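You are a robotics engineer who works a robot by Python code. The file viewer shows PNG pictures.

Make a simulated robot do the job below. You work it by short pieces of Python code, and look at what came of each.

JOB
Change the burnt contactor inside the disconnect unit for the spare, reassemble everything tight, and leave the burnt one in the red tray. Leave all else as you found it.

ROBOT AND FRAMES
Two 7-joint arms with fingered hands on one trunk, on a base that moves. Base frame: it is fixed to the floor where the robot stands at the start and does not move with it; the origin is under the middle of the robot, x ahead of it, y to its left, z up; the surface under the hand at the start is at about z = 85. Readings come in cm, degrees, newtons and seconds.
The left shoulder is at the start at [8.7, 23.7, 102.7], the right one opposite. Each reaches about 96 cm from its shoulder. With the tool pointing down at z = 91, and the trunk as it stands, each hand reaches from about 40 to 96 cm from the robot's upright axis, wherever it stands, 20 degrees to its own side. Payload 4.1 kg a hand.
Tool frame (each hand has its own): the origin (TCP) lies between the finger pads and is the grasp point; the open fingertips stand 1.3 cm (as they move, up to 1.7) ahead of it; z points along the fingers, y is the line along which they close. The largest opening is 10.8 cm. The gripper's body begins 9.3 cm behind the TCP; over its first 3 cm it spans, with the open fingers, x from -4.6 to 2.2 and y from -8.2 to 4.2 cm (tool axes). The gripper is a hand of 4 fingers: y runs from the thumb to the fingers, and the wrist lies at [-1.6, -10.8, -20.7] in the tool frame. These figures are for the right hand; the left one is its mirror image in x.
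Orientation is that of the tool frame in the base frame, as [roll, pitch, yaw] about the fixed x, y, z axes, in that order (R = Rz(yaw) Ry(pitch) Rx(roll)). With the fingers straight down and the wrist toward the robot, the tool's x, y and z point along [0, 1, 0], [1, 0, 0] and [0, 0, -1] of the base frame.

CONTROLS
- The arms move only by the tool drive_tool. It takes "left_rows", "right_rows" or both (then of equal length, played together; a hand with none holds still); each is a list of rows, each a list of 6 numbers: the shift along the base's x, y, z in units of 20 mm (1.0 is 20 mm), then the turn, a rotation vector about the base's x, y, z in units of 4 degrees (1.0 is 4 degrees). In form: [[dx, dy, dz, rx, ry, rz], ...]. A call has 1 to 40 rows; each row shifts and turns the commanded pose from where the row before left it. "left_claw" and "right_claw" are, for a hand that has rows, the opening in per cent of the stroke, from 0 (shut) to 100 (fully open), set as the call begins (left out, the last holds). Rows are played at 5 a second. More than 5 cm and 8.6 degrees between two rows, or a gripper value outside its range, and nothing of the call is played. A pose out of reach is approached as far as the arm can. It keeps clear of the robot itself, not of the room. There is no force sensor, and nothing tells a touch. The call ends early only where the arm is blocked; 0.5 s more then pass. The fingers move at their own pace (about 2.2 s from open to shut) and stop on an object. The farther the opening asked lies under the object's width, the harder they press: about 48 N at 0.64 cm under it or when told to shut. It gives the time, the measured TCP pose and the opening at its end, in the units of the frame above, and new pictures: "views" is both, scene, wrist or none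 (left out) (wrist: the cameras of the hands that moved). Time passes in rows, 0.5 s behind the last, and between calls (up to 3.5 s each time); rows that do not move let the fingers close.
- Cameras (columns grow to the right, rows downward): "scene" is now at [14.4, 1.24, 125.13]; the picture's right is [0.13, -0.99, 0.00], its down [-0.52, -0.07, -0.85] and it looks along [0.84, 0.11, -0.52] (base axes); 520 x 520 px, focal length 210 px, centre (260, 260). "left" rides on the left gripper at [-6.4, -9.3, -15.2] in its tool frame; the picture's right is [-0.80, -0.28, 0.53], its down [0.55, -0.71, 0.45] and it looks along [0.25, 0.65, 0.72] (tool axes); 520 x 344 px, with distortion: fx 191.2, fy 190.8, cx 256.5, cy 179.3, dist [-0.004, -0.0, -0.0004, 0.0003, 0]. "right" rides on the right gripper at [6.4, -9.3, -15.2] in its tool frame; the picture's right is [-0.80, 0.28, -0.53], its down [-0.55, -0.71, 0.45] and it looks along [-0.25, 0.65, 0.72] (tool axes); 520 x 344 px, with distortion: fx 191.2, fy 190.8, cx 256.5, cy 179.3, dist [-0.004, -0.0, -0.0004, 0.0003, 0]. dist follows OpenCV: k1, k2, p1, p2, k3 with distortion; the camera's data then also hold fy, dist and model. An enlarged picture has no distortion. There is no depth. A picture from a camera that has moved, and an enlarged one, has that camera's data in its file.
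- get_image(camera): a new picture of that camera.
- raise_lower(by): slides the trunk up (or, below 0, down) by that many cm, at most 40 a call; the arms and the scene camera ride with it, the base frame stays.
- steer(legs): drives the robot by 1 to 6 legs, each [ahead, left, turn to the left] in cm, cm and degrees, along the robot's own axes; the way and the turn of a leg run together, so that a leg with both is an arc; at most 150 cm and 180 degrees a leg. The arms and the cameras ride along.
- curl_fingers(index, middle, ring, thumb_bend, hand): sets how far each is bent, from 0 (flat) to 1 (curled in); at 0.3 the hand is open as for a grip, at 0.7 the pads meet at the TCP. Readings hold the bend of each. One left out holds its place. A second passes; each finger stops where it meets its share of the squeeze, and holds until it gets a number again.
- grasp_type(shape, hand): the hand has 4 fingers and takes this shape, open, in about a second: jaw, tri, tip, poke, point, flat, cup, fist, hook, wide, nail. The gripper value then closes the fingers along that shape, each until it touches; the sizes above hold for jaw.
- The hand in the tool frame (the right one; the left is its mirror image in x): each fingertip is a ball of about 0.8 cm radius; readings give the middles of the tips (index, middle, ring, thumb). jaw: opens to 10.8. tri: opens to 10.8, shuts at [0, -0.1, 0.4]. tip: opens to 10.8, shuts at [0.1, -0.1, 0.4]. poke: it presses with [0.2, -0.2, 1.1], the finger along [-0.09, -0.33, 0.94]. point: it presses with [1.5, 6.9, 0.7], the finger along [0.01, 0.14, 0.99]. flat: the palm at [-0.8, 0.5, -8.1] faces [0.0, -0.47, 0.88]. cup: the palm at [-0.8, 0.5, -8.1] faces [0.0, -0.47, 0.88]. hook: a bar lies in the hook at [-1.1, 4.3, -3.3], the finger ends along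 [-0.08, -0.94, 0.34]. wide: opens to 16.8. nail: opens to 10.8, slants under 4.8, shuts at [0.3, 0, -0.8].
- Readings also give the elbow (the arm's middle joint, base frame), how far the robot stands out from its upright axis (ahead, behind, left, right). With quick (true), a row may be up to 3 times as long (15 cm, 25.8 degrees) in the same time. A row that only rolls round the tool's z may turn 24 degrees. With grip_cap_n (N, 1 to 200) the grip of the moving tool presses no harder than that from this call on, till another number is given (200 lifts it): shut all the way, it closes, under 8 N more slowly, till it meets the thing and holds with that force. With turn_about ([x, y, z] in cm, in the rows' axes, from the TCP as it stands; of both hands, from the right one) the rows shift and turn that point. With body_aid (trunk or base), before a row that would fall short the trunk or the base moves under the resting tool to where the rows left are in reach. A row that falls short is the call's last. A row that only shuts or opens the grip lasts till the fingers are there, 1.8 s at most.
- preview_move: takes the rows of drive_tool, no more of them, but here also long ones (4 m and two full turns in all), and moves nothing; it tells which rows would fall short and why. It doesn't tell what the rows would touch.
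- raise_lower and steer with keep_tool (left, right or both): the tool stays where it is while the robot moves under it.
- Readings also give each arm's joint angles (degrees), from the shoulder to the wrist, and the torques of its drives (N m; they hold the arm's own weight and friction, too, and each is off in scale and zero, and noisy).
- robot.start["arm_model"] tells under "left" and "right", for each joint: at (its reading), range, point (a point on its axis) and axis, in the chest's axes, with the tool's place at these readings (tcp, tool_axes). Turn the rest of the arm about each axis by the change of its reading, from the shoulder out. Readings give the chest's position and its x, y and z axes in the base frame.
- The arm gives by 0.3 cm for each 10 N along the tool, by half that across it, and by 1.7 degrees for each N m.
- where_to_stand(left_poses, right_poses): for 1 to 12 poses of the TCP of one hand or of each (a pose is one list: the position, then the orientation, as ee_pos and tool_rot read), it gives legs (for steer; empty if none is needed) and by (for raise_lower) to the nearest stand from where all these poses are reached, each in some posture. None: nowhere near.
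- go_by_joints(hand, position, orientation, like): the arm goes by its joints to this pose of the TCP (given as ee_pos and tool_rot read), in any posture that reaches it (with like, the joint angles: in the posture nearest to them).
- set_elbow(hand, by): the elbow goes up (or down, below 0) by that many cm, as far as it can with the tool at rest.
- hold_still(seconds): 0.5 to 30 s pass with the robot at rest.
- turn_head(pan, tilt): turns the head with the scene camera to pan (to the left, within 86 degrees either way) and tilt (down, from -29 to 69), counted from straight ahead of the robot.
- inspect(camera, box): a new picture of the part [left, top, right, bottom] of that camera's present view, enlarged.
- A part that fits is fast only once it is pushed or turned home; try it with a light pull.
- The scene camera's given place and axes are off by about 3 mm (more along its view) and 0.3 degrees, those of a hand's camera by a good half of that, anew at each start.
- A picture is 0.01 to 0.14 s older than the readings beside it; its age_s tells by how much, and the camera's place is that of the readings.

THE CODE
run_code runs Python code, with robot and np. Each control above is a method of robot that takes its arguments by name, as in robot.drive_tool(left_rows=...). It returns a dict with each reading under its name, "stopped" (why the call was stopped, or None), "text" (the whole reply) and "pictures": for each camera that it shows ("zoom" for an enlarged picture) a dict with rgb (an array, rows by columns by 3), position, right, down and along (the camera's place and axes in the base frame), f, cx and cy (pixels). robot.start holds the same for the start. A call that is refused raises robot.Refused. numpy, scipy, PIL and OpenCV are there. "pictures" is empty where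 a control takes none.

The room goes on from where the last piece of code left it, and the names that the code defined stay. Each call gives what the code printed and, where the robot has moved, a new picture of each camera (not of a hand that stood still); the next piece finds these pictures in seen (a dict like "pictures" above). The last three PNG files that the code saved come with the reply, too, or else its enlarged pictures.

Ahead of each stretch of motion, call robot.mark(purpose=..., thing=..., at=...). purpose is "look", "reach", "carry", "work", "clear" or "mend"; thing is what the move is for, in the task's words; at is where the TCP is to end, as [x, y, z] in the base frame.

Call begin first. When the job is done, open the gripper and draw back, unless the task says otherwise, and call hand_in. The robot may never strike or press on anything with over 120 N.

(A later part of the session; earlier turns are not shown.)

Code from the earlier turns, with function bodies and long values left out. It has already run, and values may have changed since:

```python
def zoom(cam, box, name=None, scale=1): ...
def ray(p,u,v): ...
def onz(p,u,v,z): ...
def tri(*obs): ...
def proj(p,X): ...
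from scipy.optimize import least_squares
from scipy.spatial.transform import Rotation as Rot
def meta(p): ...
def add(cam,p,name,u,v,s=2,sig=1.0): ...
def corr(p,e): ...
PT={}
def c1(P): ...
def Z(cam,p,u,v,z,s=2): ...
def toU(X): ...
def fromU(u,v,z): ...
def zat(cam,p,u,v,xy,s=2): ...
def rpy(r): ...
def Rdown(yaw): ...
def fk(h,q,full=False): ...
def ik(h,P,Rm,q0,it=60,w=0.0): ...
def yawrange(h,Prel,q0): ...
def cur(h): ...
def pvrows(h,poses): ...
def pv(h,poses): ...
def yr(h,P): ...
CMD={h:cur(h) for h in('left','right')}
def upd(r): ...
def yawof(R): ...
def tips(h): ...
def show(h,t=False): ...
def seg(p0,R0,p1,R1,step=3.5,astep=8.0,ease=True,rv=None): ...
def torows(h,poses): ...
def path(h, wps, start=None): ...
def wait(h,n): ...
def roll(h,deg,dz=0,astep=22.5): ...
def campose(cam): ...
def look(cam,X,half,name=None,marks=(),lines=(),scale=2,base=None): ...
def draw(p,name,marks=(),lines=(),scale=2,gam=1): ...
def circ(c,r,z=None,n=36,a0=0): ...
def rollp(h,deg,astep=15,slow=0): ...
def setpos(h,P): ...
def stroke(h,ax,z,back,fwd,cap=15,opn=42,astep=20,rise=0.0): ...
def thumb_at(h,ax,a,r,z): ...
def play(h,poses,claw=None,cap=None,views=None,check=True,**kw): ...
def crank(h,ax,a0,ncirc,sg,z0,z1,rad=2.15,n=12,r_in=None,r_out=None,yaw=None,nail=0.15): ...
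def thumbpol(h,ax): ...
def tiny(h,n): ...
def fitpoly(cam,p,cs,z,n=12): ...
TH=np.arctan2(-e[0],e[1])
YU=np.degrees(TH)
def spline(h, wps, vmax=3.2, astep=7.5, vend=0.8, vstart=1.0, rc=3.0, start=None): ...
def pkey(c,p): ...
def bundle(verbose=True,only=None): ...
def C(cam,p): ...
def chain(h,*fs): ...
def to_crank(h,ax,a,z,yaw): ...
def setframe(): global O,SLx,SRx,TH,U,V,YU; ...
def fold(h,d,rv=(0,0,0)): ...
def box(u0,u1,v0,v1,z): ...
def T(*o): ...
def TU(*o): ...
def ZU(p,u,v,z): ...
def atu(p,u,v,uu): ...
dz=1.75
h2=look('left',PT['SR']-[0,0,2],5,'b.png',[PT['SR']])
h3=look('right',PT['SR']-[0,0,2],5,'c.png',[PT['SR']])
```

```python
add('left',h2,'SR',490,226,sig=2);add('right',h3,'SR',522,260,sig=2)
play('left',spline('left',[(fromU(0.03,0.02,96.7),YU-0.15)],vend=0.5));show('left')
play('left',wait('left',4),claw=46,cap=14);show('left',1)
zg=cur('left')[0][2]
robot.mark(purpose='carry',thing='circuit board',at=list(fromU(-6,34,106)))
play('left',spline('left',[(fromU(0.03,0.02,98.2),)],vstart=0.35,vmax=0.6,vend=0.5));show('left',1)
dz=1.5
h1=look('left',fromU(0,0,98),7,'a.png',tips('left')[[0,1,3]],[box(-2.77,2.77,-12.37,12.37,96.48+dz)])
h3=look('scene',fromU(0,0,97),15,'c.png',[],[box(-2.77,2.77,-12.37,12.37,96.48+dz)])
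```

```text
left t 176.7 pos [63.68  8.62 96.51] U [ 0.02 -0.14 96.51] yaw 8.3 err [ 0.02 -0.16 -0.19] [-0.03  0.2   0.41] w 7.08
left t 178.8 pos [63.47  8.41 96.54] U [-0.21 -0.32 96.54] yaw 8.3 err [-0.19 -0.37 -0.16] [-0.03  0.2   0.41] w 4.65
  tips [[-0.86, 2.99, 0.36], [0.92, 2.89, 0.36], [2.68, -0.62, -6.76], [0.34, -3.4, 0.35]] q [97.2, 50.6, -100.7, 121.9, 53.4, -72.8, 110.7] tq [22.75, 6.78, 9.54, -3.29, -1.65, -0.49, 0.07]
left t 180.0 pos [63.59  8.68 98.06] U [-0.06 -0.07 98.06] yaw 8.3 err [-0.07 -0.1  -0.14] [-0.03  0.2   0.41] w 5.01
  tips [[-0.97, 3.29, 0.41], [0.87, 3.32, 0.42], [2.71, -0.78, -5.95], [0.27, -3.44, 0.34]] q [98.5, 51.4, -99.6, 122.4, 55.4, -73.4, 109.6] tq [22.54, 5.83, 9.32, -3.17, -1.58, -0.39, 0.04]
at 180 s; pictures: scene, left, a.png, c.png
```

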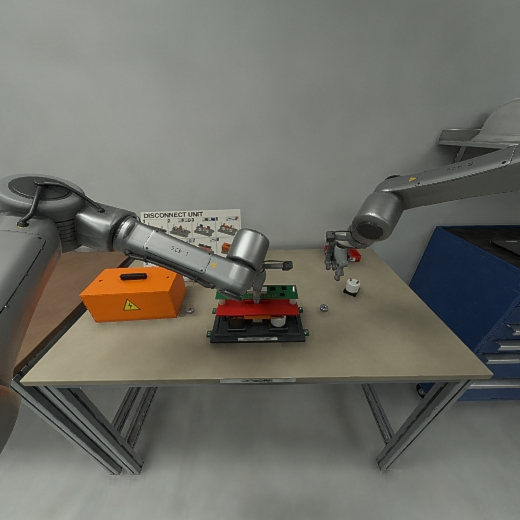

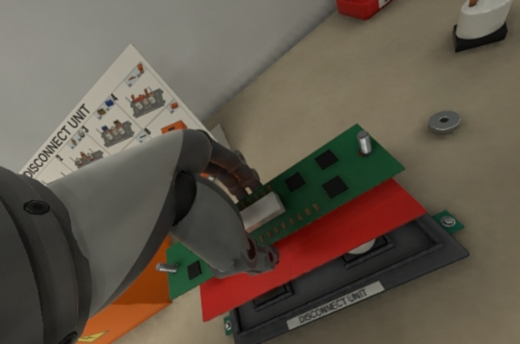

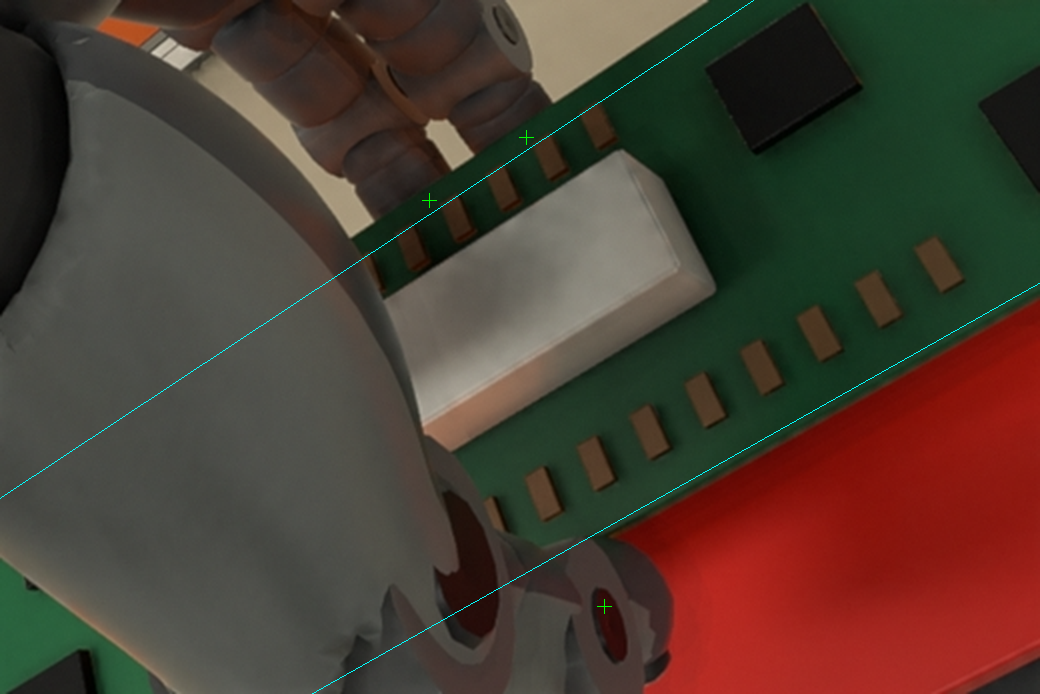

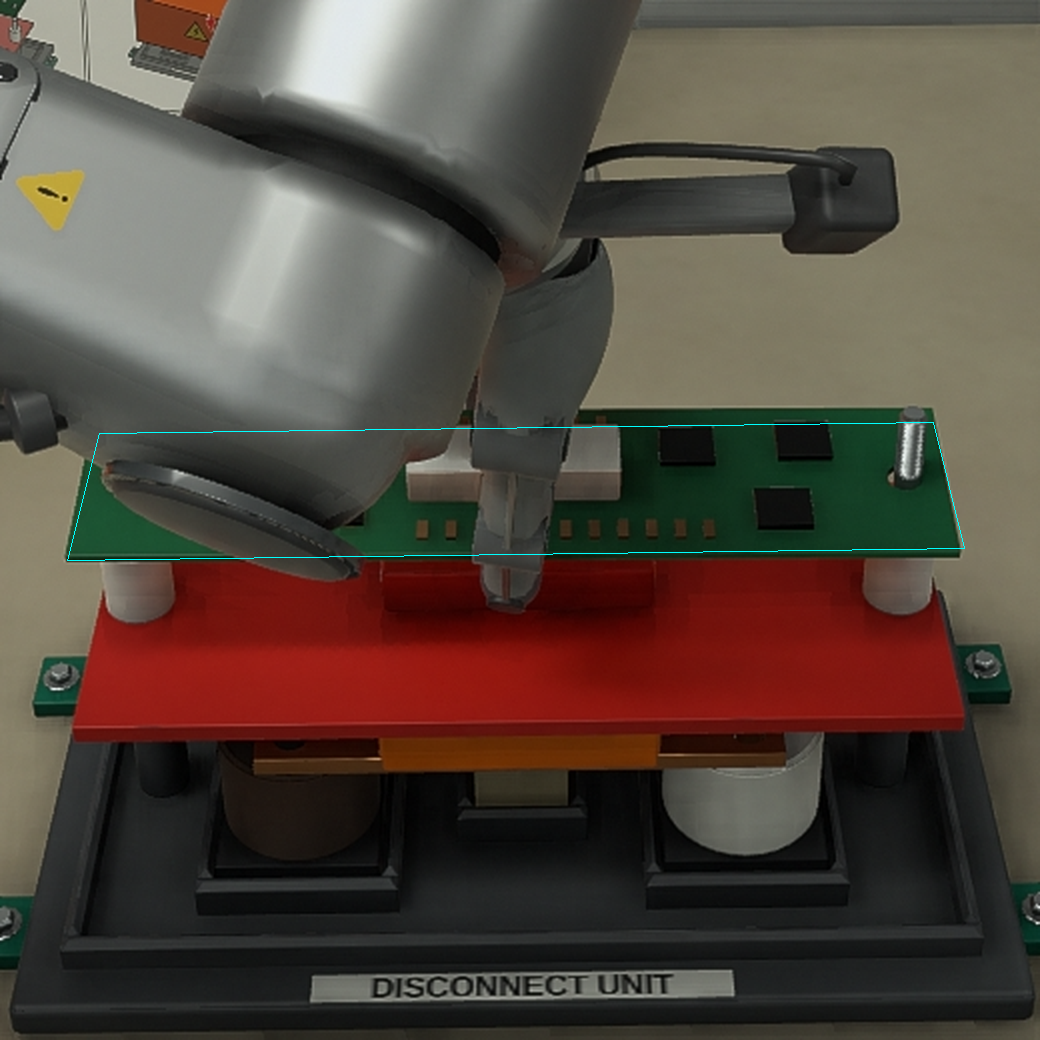

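```python
play('left',wait('left',3),claw=42.5,cap=14);show('left',1)
h1=look('left',fromU(0,0,98),7,'a.png',tips('left')[[0,1,3]],[box(-2.77,2.77,-12.37,12.37,96.48+dz)])
h3=look('scene',fromU(0,0,97),15,'c.png',[],[box(-2.77,2.77,-12.37,12.37,96.48+dz)])
h2=look('right',fromU(0,-5,98),10,'b.png',[],[box(-2.77,2.77,-12.37,12.37,96.48+dz)])
```

```text
left t 181.4 pos [63.59  8.67 98.08] U [-0.06 -0.08 98.08] yaw 8.3 err [-0.07 -0.11 -0.12] [-0.03  0.2   0.41] w 4.36
  tips [[-1.0, 2.94, 0.46], [0.87, 2.68, 0.34], [2.65, -0.54, -6.89], [0.35, -3.13, 0.3]] q [98.5, 51.4, -99.6, 122.4, 55.4, -73.4, 109.7] tq [22.94, 6.76, 9.38, -3.89, -1.98, -0.47, 0.08]
at 181 s; pictures: scene, left, a.png, c.png, b.png
```

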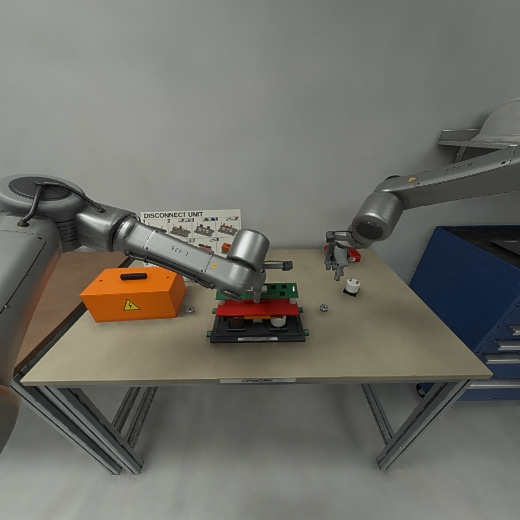

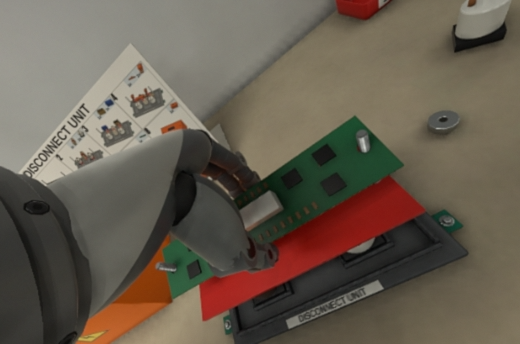

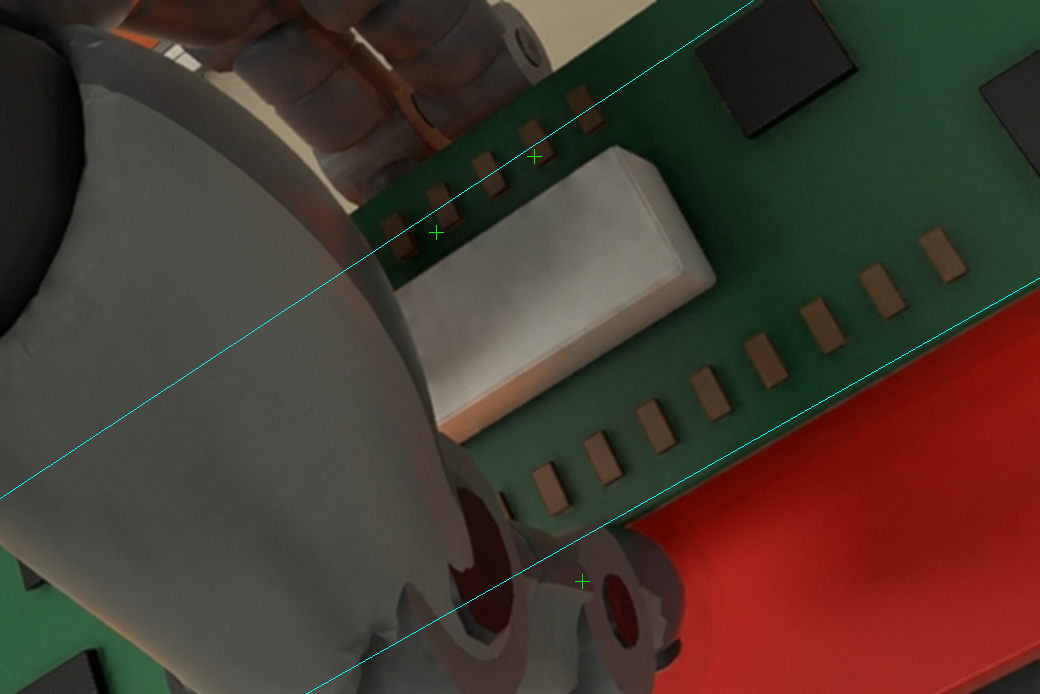

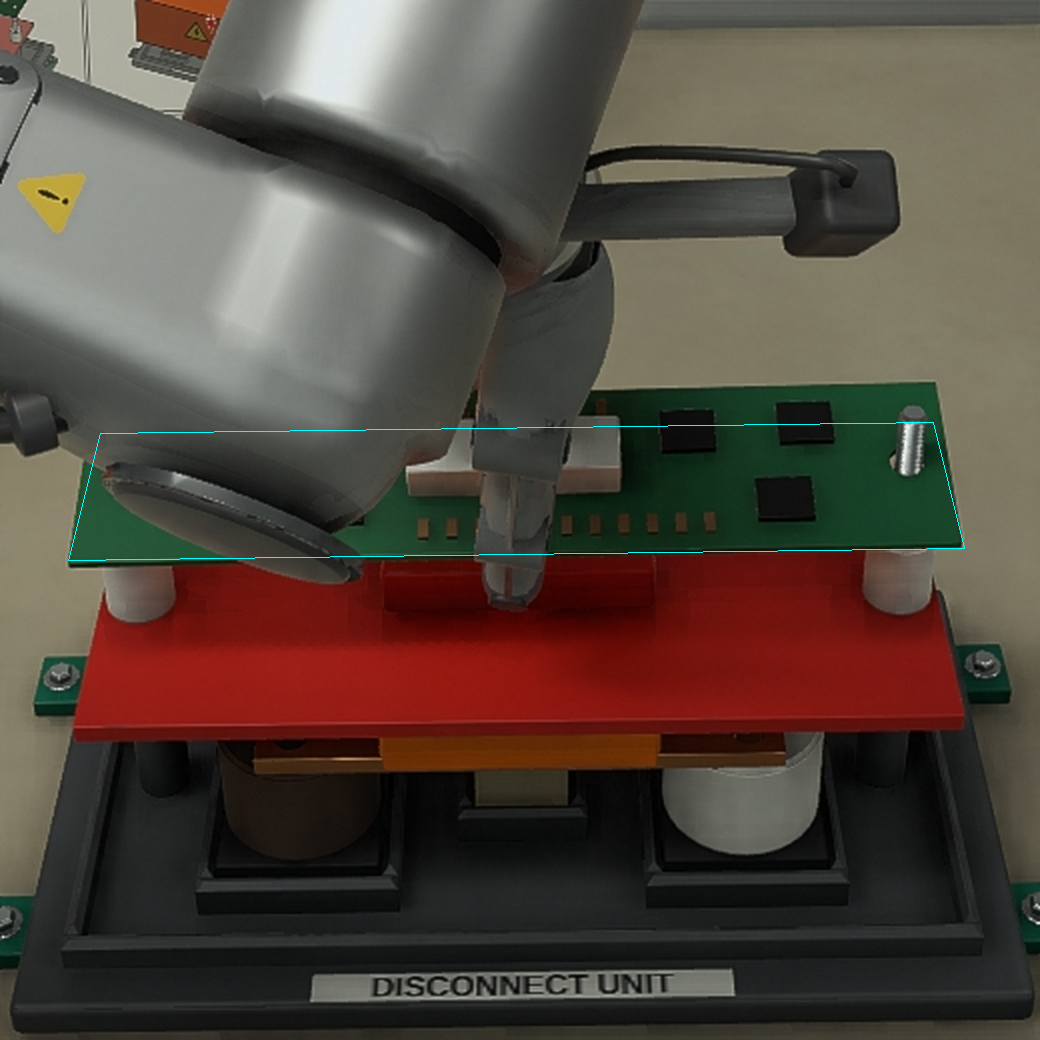

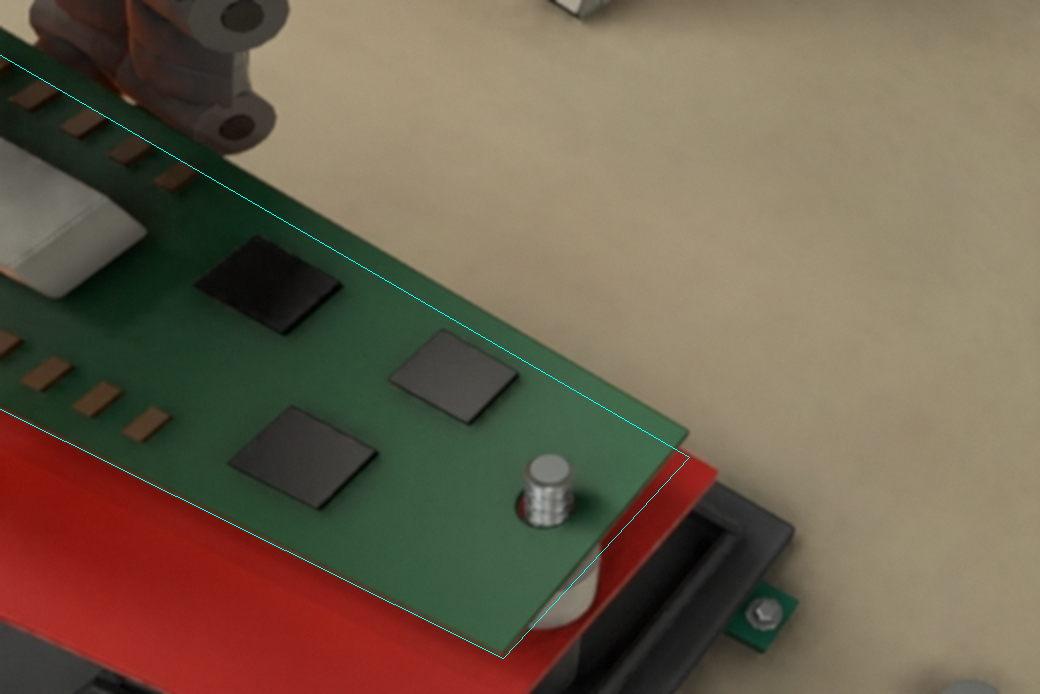

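```python
k0=look('left',fromU(0,-7,98.3),8)
play('left',spline('left',[(fromU(0.03,0.02,102.6),)],vstart=0.4,vmax=0.9,vend=0.7));show('left',1)
dz=5.9
h1=look('left',fromU(0,-7,102.7),8,'a.png',[PT['SR']],[box(-2.77,2.77,-12.37,12.37,96.48+dz)]);draw(k0,'b.png')
h3=look('scene',fromU(0,0,99),15,'c.png',[],[box(-2.77,2.77,-12.37,12.37,96.48+dz)])
```

```text
left t 183.1 pos [ 63.52   8.7  102.47] U [ -0.12  -0.04 102.47] yaw 7.8 err [-0.14 -0.08 -0.13] [-0.01  0.1  -0.09] w 4.24
  tips [[-0.98, 2.98, 0.39], [0.92, 2.81, 0.38], [2.68, -0.75, -6.24], [0.23, -3.03, 0.26]] q [103.0, 53.5, -97.5, 122.7, 61.5, -73.7, 106.2] tq [20.98, 4.4, 8.57, -2.92, -1.35, -0.15, 0.0]
at 184 s; pictures: scene, left, a.png, b.png, c.png
```

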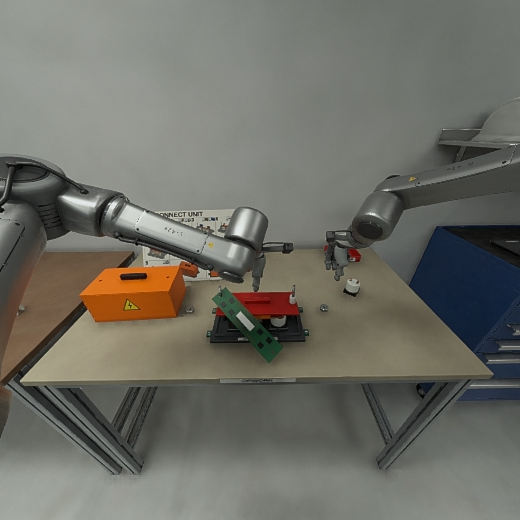

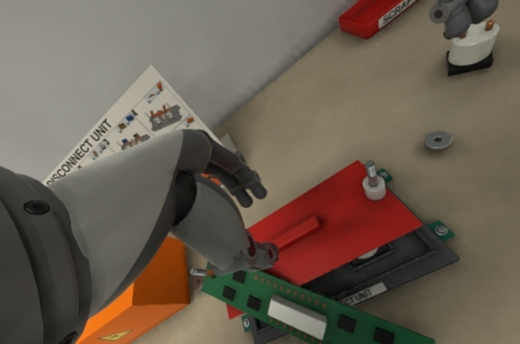

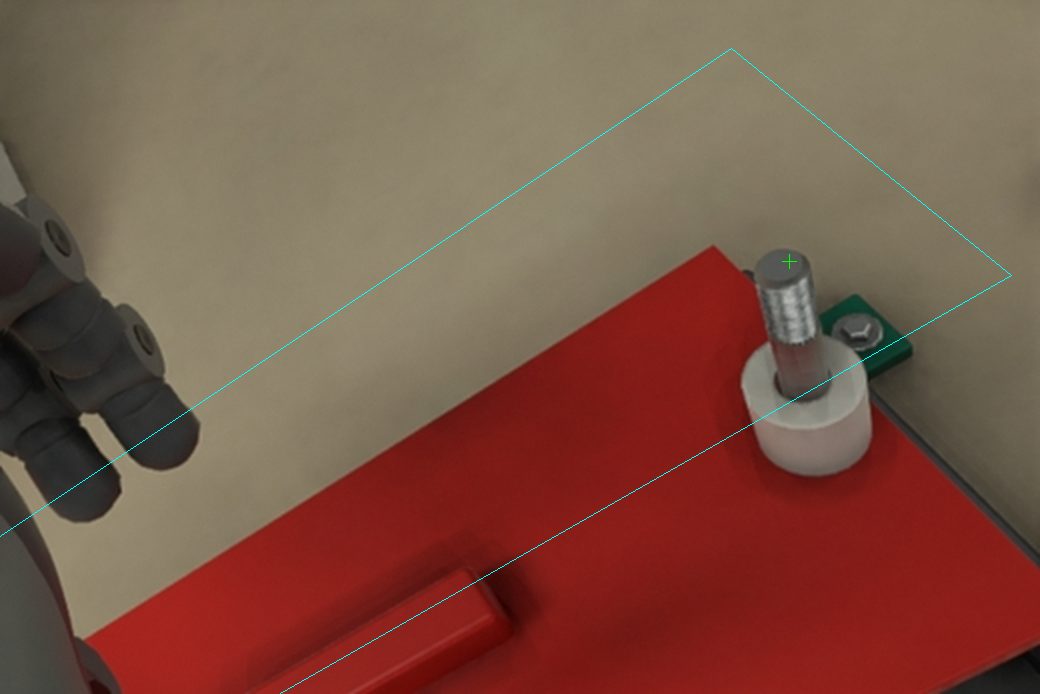

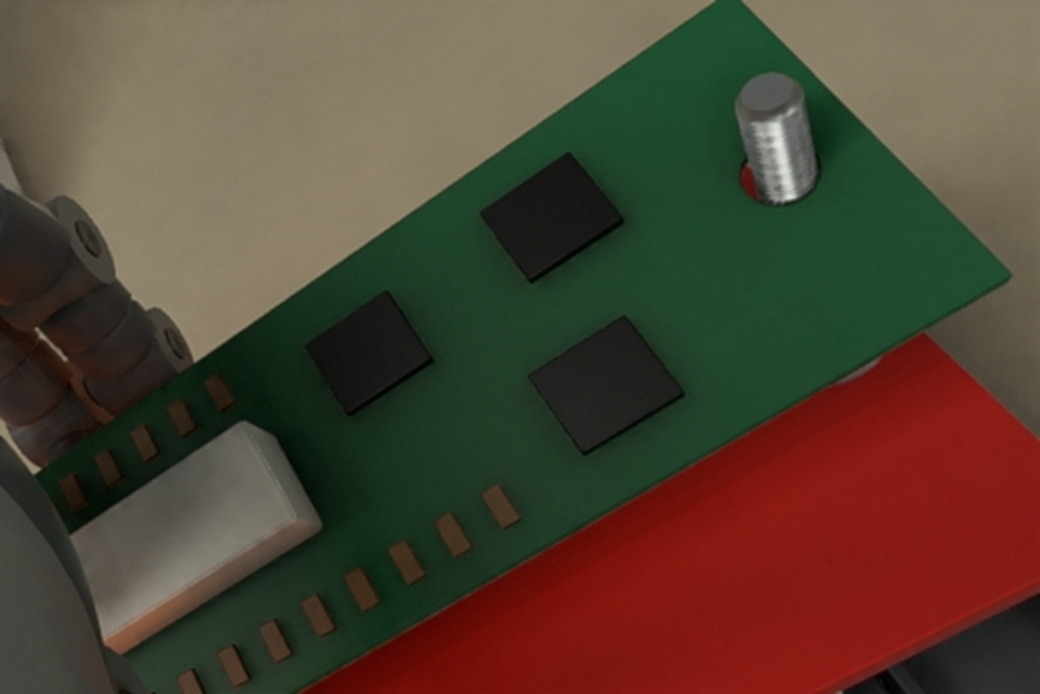

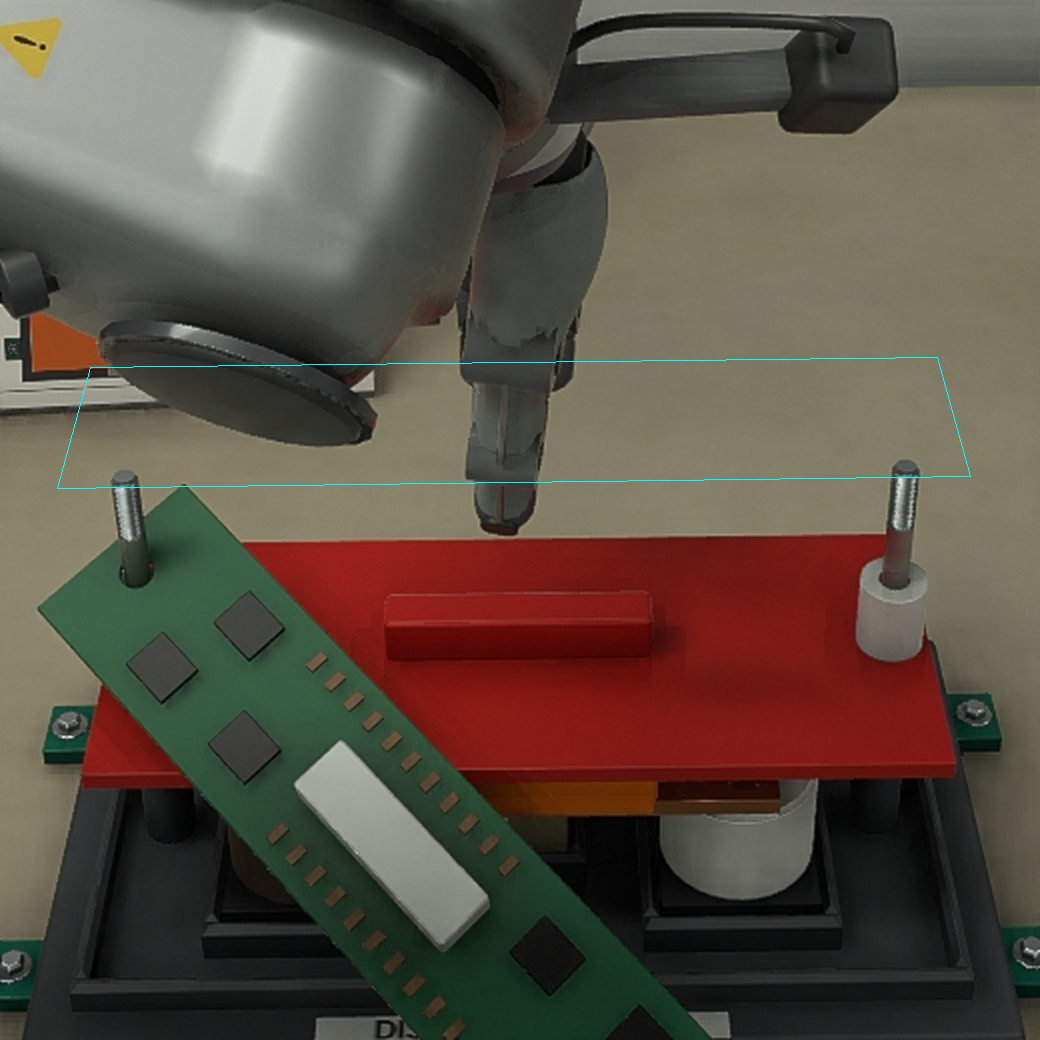

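```python
q1=look('scene',fromU(-7,4,94),15,'a.png')
q2=zoom('left',[180,214,450,344],'b.png',2);q2['cam']='left'
q3=zoom('right',[0,150,200,330],'c.png',2);q3['cam']='right'
print(q2['rgb'].shape)
```

```text
(347, 520, 3)
at 184 s; pictures: a.png, b.png, c.png
```

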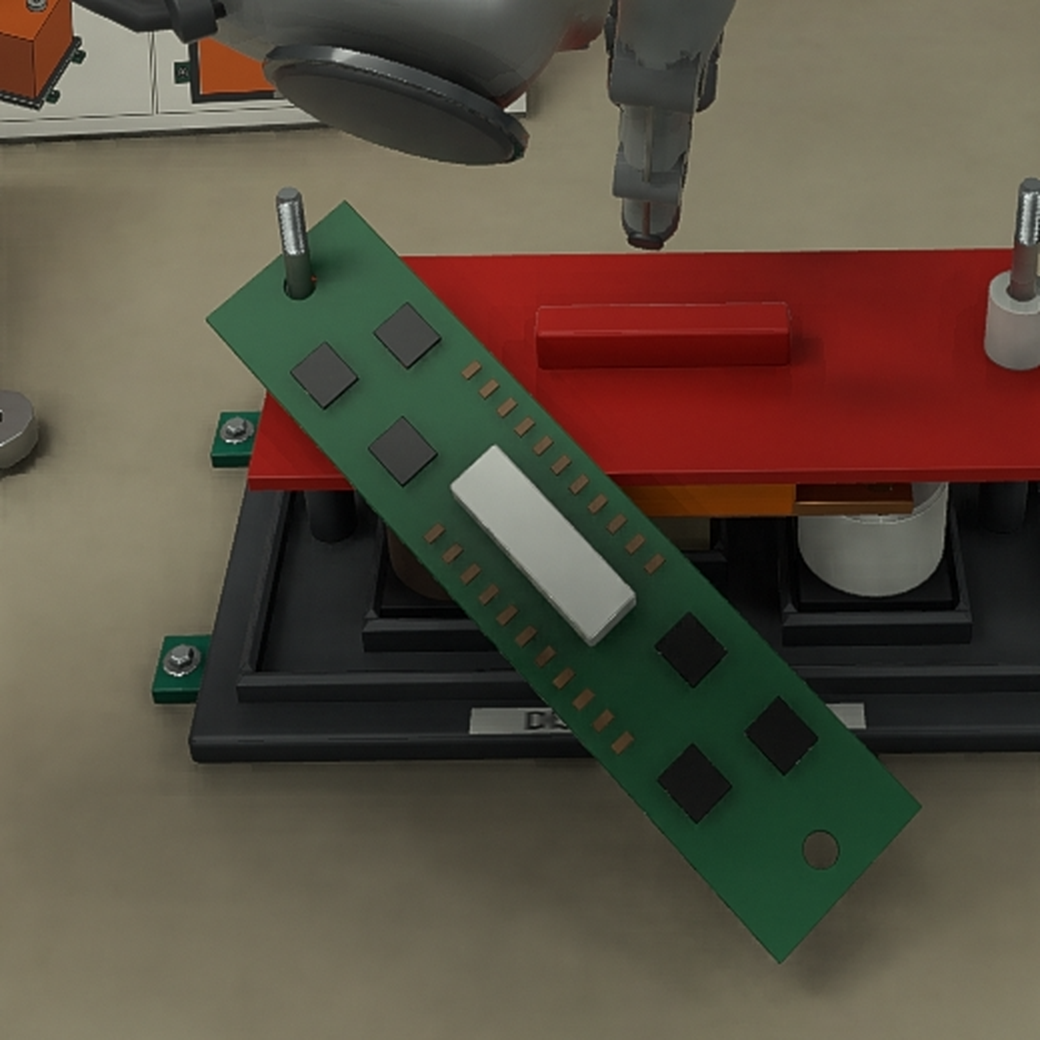

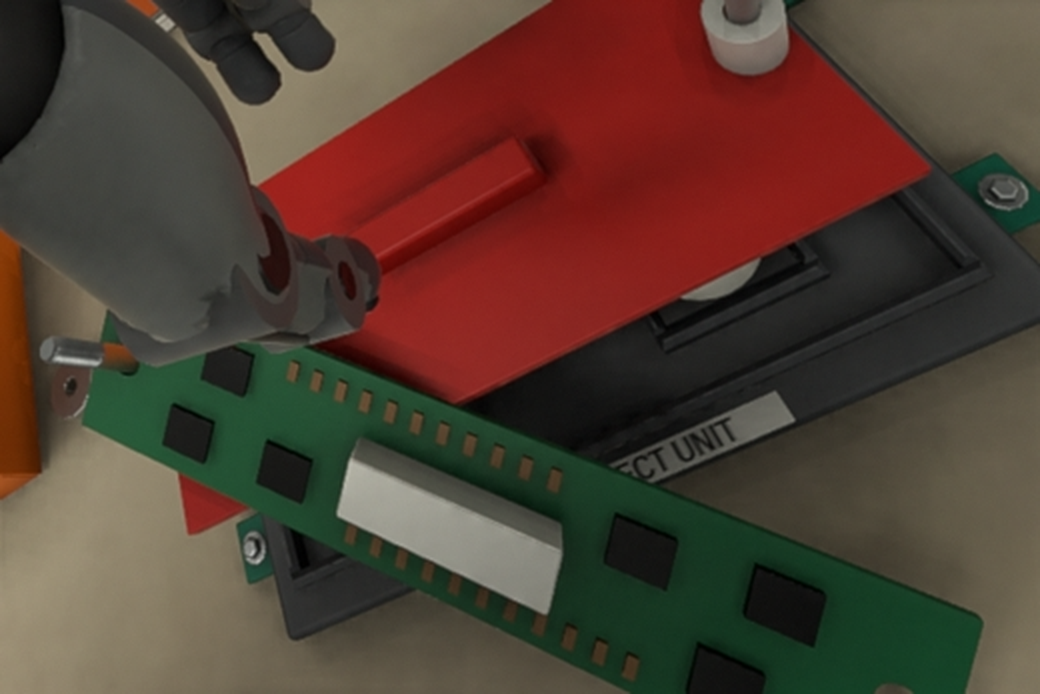

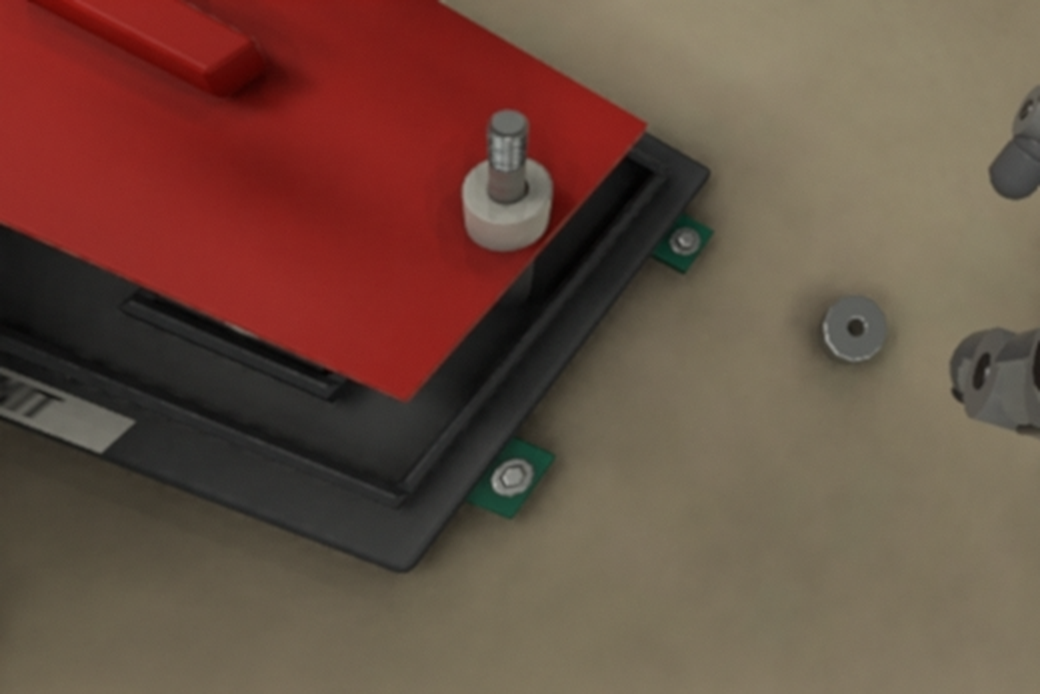

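```python
RU=lambda:Rot.from_rotvec([0,0,TH])
def fitpose(obs,x0,prior=None):
    # obs: (pic, model point, u, v) in 2x picture px; pose in the unit frame: origin (u,v,z), rotvec deg
    def res(x):
        R=RU()*Rot.from_rotvec(np.radians(x[3:]));P=fromU(*x[:3]);r=[]
        for p,m,u,v in obs:
            q=C(p['cam'],p);X=P+R.apply(m);d=(X-q['position'])@q['along']
            r+=list((proj(q,X)[0]-[u/2,v/2])*d/q['f']/np.hypot(0.02,d/q['f']))
        if prior: r+=list(prior(x))
        return np.array(r)
    s=least_squares(res,np.array(x0,float));sd=np.sqrt(np.diag(np.linalg.pinv(s.jac.T@s.jac)))
    print('pose',s.x,'sd',sd,'rms %.2f'%np.sqrt(np.mean(s.fun**2)))
    return fromU(*s.x[:3]),RU()*Rot.from_rotvec(np.radians(s.x[3:])),s.x
PM={'BL':(2.77,12.37,0),'FL':(-2.77,12.37,0),'BR':(2.77,-12.37,0),'FR':(-2.77,-12.37,0),'hL':(0,11.19,0),'hR':(0,-11.19,0),'kBL':(.87,3,1.2),'kFL':(-.87,3,1.2),'kBR':(.87,-3,1.2),'kFR':(-.87,-3,1.2)}
ob=[(q1,PM[n],u,v) for n,u,v in [('BL',345,201),('FL',206,320),('BR',922,806),('FR',780,962),('hR',821,849),('hL',299,286),('kBL',496,446),('kFL',451,487),('kFR',590,643),('kBR',636,598)]]
ob+=[(q2,PM[n],u,v) for n,u,v in [('FL',82,424),('BR',983,617),('kBL',357,441),('kFL',337,513),('kFR',549,612),('kBR',563,551)]]
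Pp,Rp,xp=fitpose(ob,[-7,3,93,15,0,-45])
for n in PM: print(n,toU(Pp+Rp.apply(PM[n])))
print((RU().inv()*Rp).as_matrix())
print('spacer',TU((h1,803,382),(q3,507,194)))
print('handle',[ZU(q1,u,v,93.85) for u,v in [(539,368),(790,364)]],atu(q1,664,327,-0.7))
```

```text
pose [ -7.13   3.52  92.96  13.14 -25.68 -44.99] sd [0.02 0.02 0.03 0.33 1.03 0.15] rms 1.31
BL [ 2.36 10.04 98.26]
FL [-1.07 14.05 96.59]
BR [-13.19  -7.01  89.33]
FR [-16.62  -3.    87.65]
hL [-0.1  11.23 97.  ]
hR [-14.16  -4.19  88.92]
kBL [-5.27  4.92 95.36]
kFL [-6.35  6.18 94.84]
kBR [-9.04  0.78 93.2 ]
kFR [-10.12   2.04  92.67]
[[ 0.62  0.63 -0.47]
 [-0.72  0.69 -0.03]
 [ 0.3   0.36  0.88]]
spacer (array([  0.08, -11.11,  95.87]), [0.11, 0.11])
handle [array([-0.51,  3.93, 93.85]), array([-0.48, -3.98, 93.85])] [-0.7  -0.03 95.67]
at 184 s; pictures: none, as the robot has not moved
```

```python
GP=Rot.from_rotvec(np.radians([0,-3,0]))*Rdown(0)
Rg=Rp*GP;Pg=Pp+Rp.apply([0,0,1.3]);Ph=Pp+Rp.apply([0,0,3.6])
robot.mark(purpose='clear',thing='circuit board',at=list(fromU(3,32,107)))
play('left',spline('left',[(fromU(0,2,107),),(fromU(3,32,107),)],rc=2.5),claw=34);show('left')
print(pv('right',[(fromU(-7,-6,105),Rdown(-15)),(Ph,Rg),(Pg,Rg),(fromU(-7.5,3,98.3),Rdown(-40)),(fromU(-7.5,3,104),Rdown(-40)),(fromU(-11,-36,87),Rdown(YU))]))
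robot.mark(purpose='mend',thing='circuit board',at=list(Pg))
play('right',spline('right',[(fromU(-7,-8,105),Rdown(-15)),(Pp+Rp.apply([0,0,7.5]),Rg),(Ph,Rg)],rc=2.5),claw=25);show('right',1)
def mbox(P,R,a0,a1,b0,b1,c): return [P+R.apply(x) for x in [(a0,b0,c),(a1,b0,c),(a1,b1,c),(a0,b1,c),(a0,b0,c)]]
def pcbl(P,R): return [mbox(P,R,-2.77,2.77,-12.37,12.37,0),mbox(P,R,-.87,.87,-3,3,1.2)]
q2=look('right',Pp+Rp.apply([0,3,0]),11,'a.png',[],pcbl(Pp,Rp));q3=look('right',Pp+Rp.apply([0,1,1]),4.5,'b.png',tips('right')[[0,1,3]],pcbl(Pp,Rp))
q1=look('scene',fromU(-7,4,94),15,'c.png',[],pcbl(Pp,Rp))
```

```text
left t 187.8 pos [ 61.91  40.96 106.87] U [  2.79  32.13 106.87] yaw 7.8 err [-0.22  0.1  -0.13] [-0.03  0.2  -0.09] w 3.62
(None, 'every row is in reach')
right t 192.1 pos [54.25 11.08 96.08] U [-8.97  3.62 96.08] yaw -42.5 err [-0.18  0.19 -0.05] [0.24 0.3  0.08] w 2.76
  tips [[0.84, 2.11, 0.5], [-1.01, 2.05, 0.41], [-2.7, -0.7, -6.01], [-0.16, -2.16, 0.27]] q [118.7, 5.9, -104.2, 97.6, -113.5, 94.7, -16.2] tq [18.6, 10.31, 6.99, -1.41, -0.19, 0.96, -0.28]
at 192 s; pictures: scene, right, left, a.png, b.png, c.png
```

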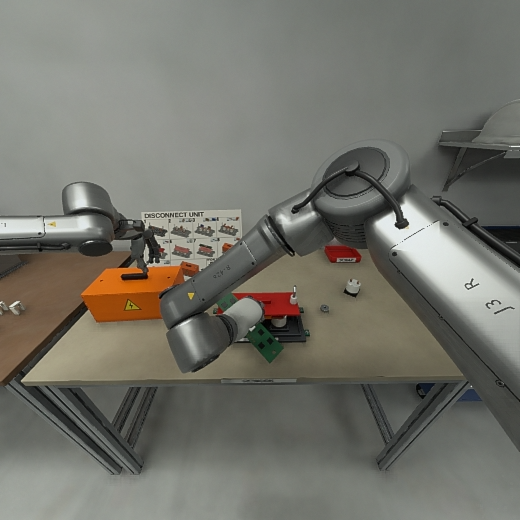

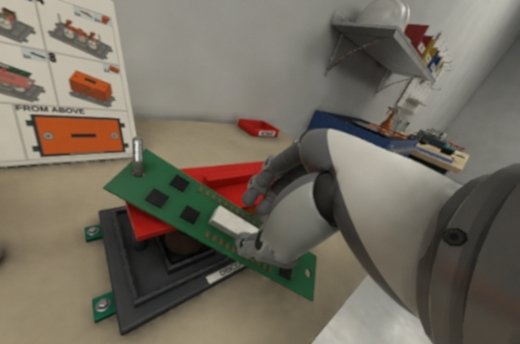

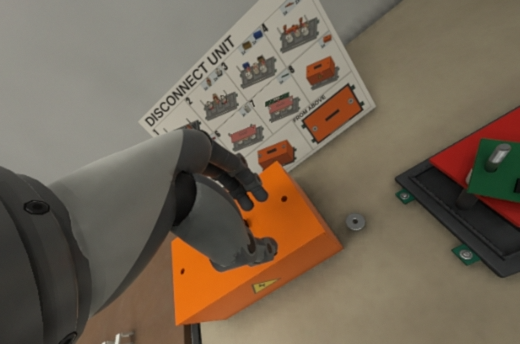

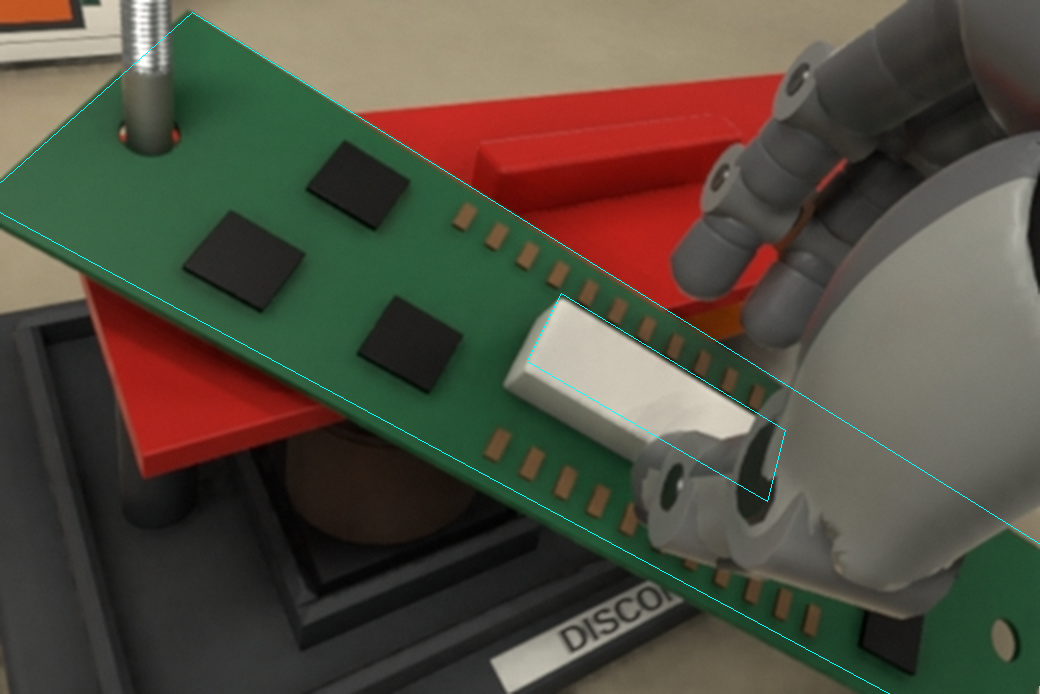

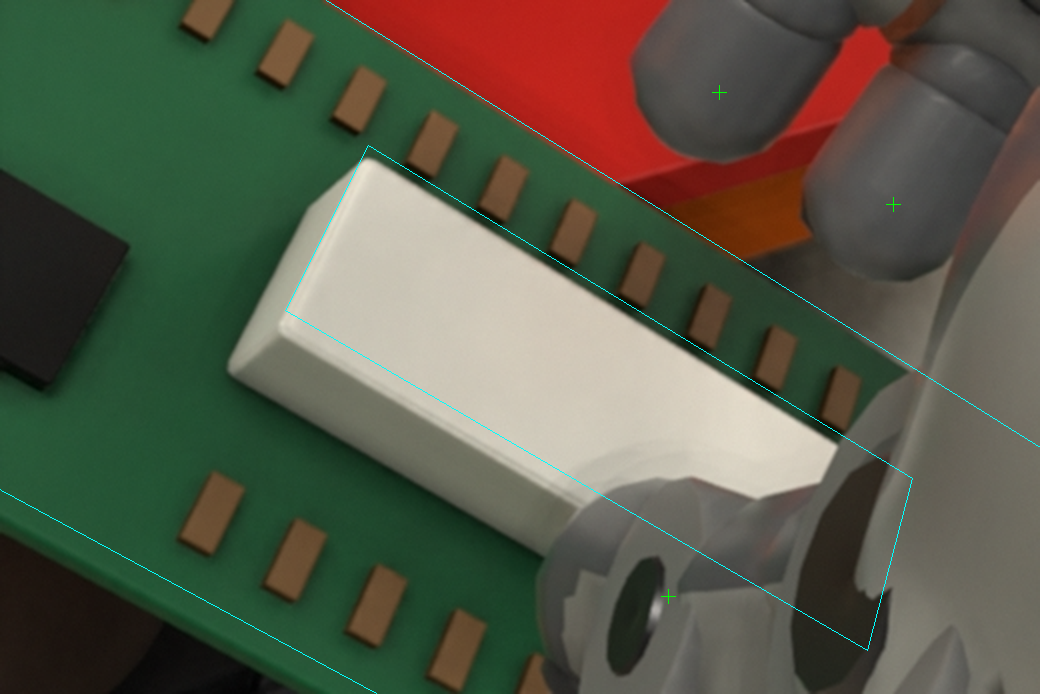

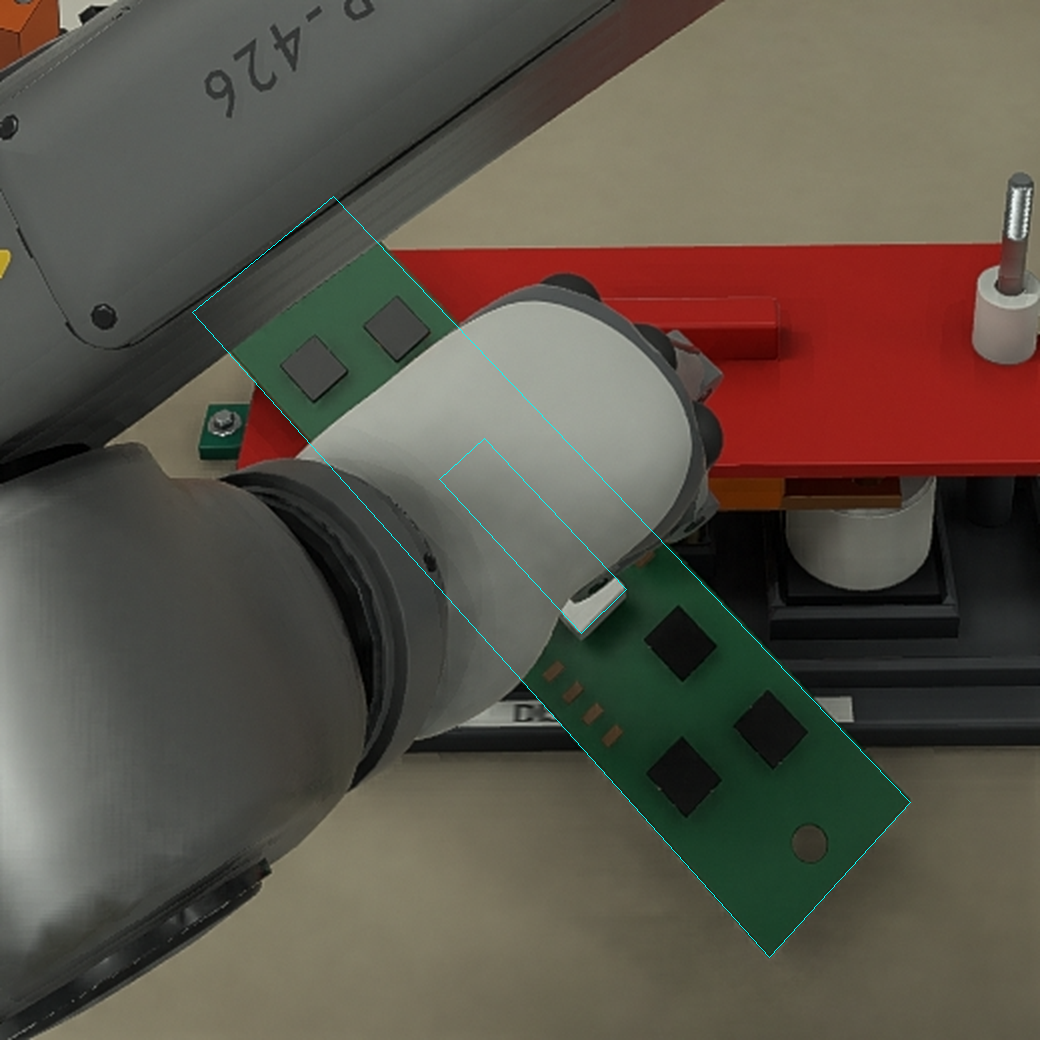

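```python
PM['kFL0']=(-.87,3,0)
ob=[(q2,PM[n],u,v) for n,u,v in [('BL',191,10),('hL',149,135),('hR',1004,639)]]+[(q3,PM[n],u,v) for n,u,v in [('kBL',366,154),('kFL',281,328),('kFL0',227,370)]]
Pa,Ra,xa=fitpose(ob,xp)
Pb,Rb,xb=fitpose(ob+[(q1,PM[n],u,v) for n,u,v in [('BR',910,801),('FR',770,957),('hR',810,843)]],xp)
p,R=cur('right');print('block centre in tool',R.inv().apply(Pa-p),R.inv().apply(Pb-p),np.degrees((R.inv()*Ra*GP).as_rotvec()),np.degrees((R.inv()*Rb*GP).as_rotvec()))
```

```text
pose [ -7.24   3.63  92.95  13.21 -27.04 -45.02] sd [0.04 0.03 0.04 0.51 0.92 0.24] rms 0.71
pose [ -7.19   3.58  92.94  12.74 -28.02 -44.86] sd [0.03 0.02 0.04 0.48 0.84 0.23] rms 0.91
block centre in tool [-0.03 -0.04  3.57] [-0.04  0.02  3.61] [-1.59  0.57 -0.06] [-2.6   0.58 -0.37]
at 192 s; pictures: none, as the robot has not moved
```

```python
Rp=Rot.concatenate([Ra,Rb]).mean();Pp=(Pa+Pb)/2
def sync(h):
    # take the last reading as the commanded pose (for moves measured relative to the hand)
    CMD[h]=cur(h)
sync('right')
Rg=Rp*GP;Pg=Pp+Rp.apply([0,0,1.33])
play('right',spline('right',[(Pg,Rg)],vend=0.4,vstart=0.7));show('right',1)
play('right',wait('right',5),claw=0,cap=12);show('right',1)
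q3=look('right',Pp+Rp.apply([0,1,1]),4.5,'b.png',tips('right')[[0,1,3]],pcbl(Pp,Rp))
q1=look('scene',fromU(-7,4,94),15,'c.png',[],pcbl(Pp,Rp))
print(Rp.inv().apply(tips('right')[[0,1,3]]-Pp))
```

```text
right t 193.1 pos [55.34 11.15 94.24] U [-7.88  3.53 94.24] yaw -43.3 err [-0.   -0.05  0.14] [-0.05 -0.35 -0.08] w 2.76
  tips [[0.84, 2.11, 0.5], [-1.01, 2.05, 0.41], [-2.7, -0.7, -6.01], [-0.16, -2.16, 0.27]] q [117.0, 3.2, -106.7, 95.0, -115.7, 95.1, -14.9] tq [17.74, 10.13, 7.0, -1.34, -0.21, 1.17, -0.37]
right t 195.0 pos [55.34 11.15 94.24] U [-7.88  3.53 94.24] yaw -43.2 err [-0.   -0.05  0.14] [-0.16 -0.16 -0.04] w 1.38
  tips [[0.88, 1.35, 0.46], [-0.83, 1.39, 0.39], [-2.74, -0.71, -6.84], [-0.04, -1.5, 0.26]] q [117.0, 3.2, -106.7, 94.9, -115.7, 95.1, -14.9] tq [18.47, 9.84, 7.12, -1.62, -0.23, 1.05, -0.2]
[[ 1.44  0.89  1.07]
 [ 1.48 -0.81  1.14]
 [-1.41 -0.03  1.11]]
at 195 s; pictures: scene, right, b.png, c.png
```

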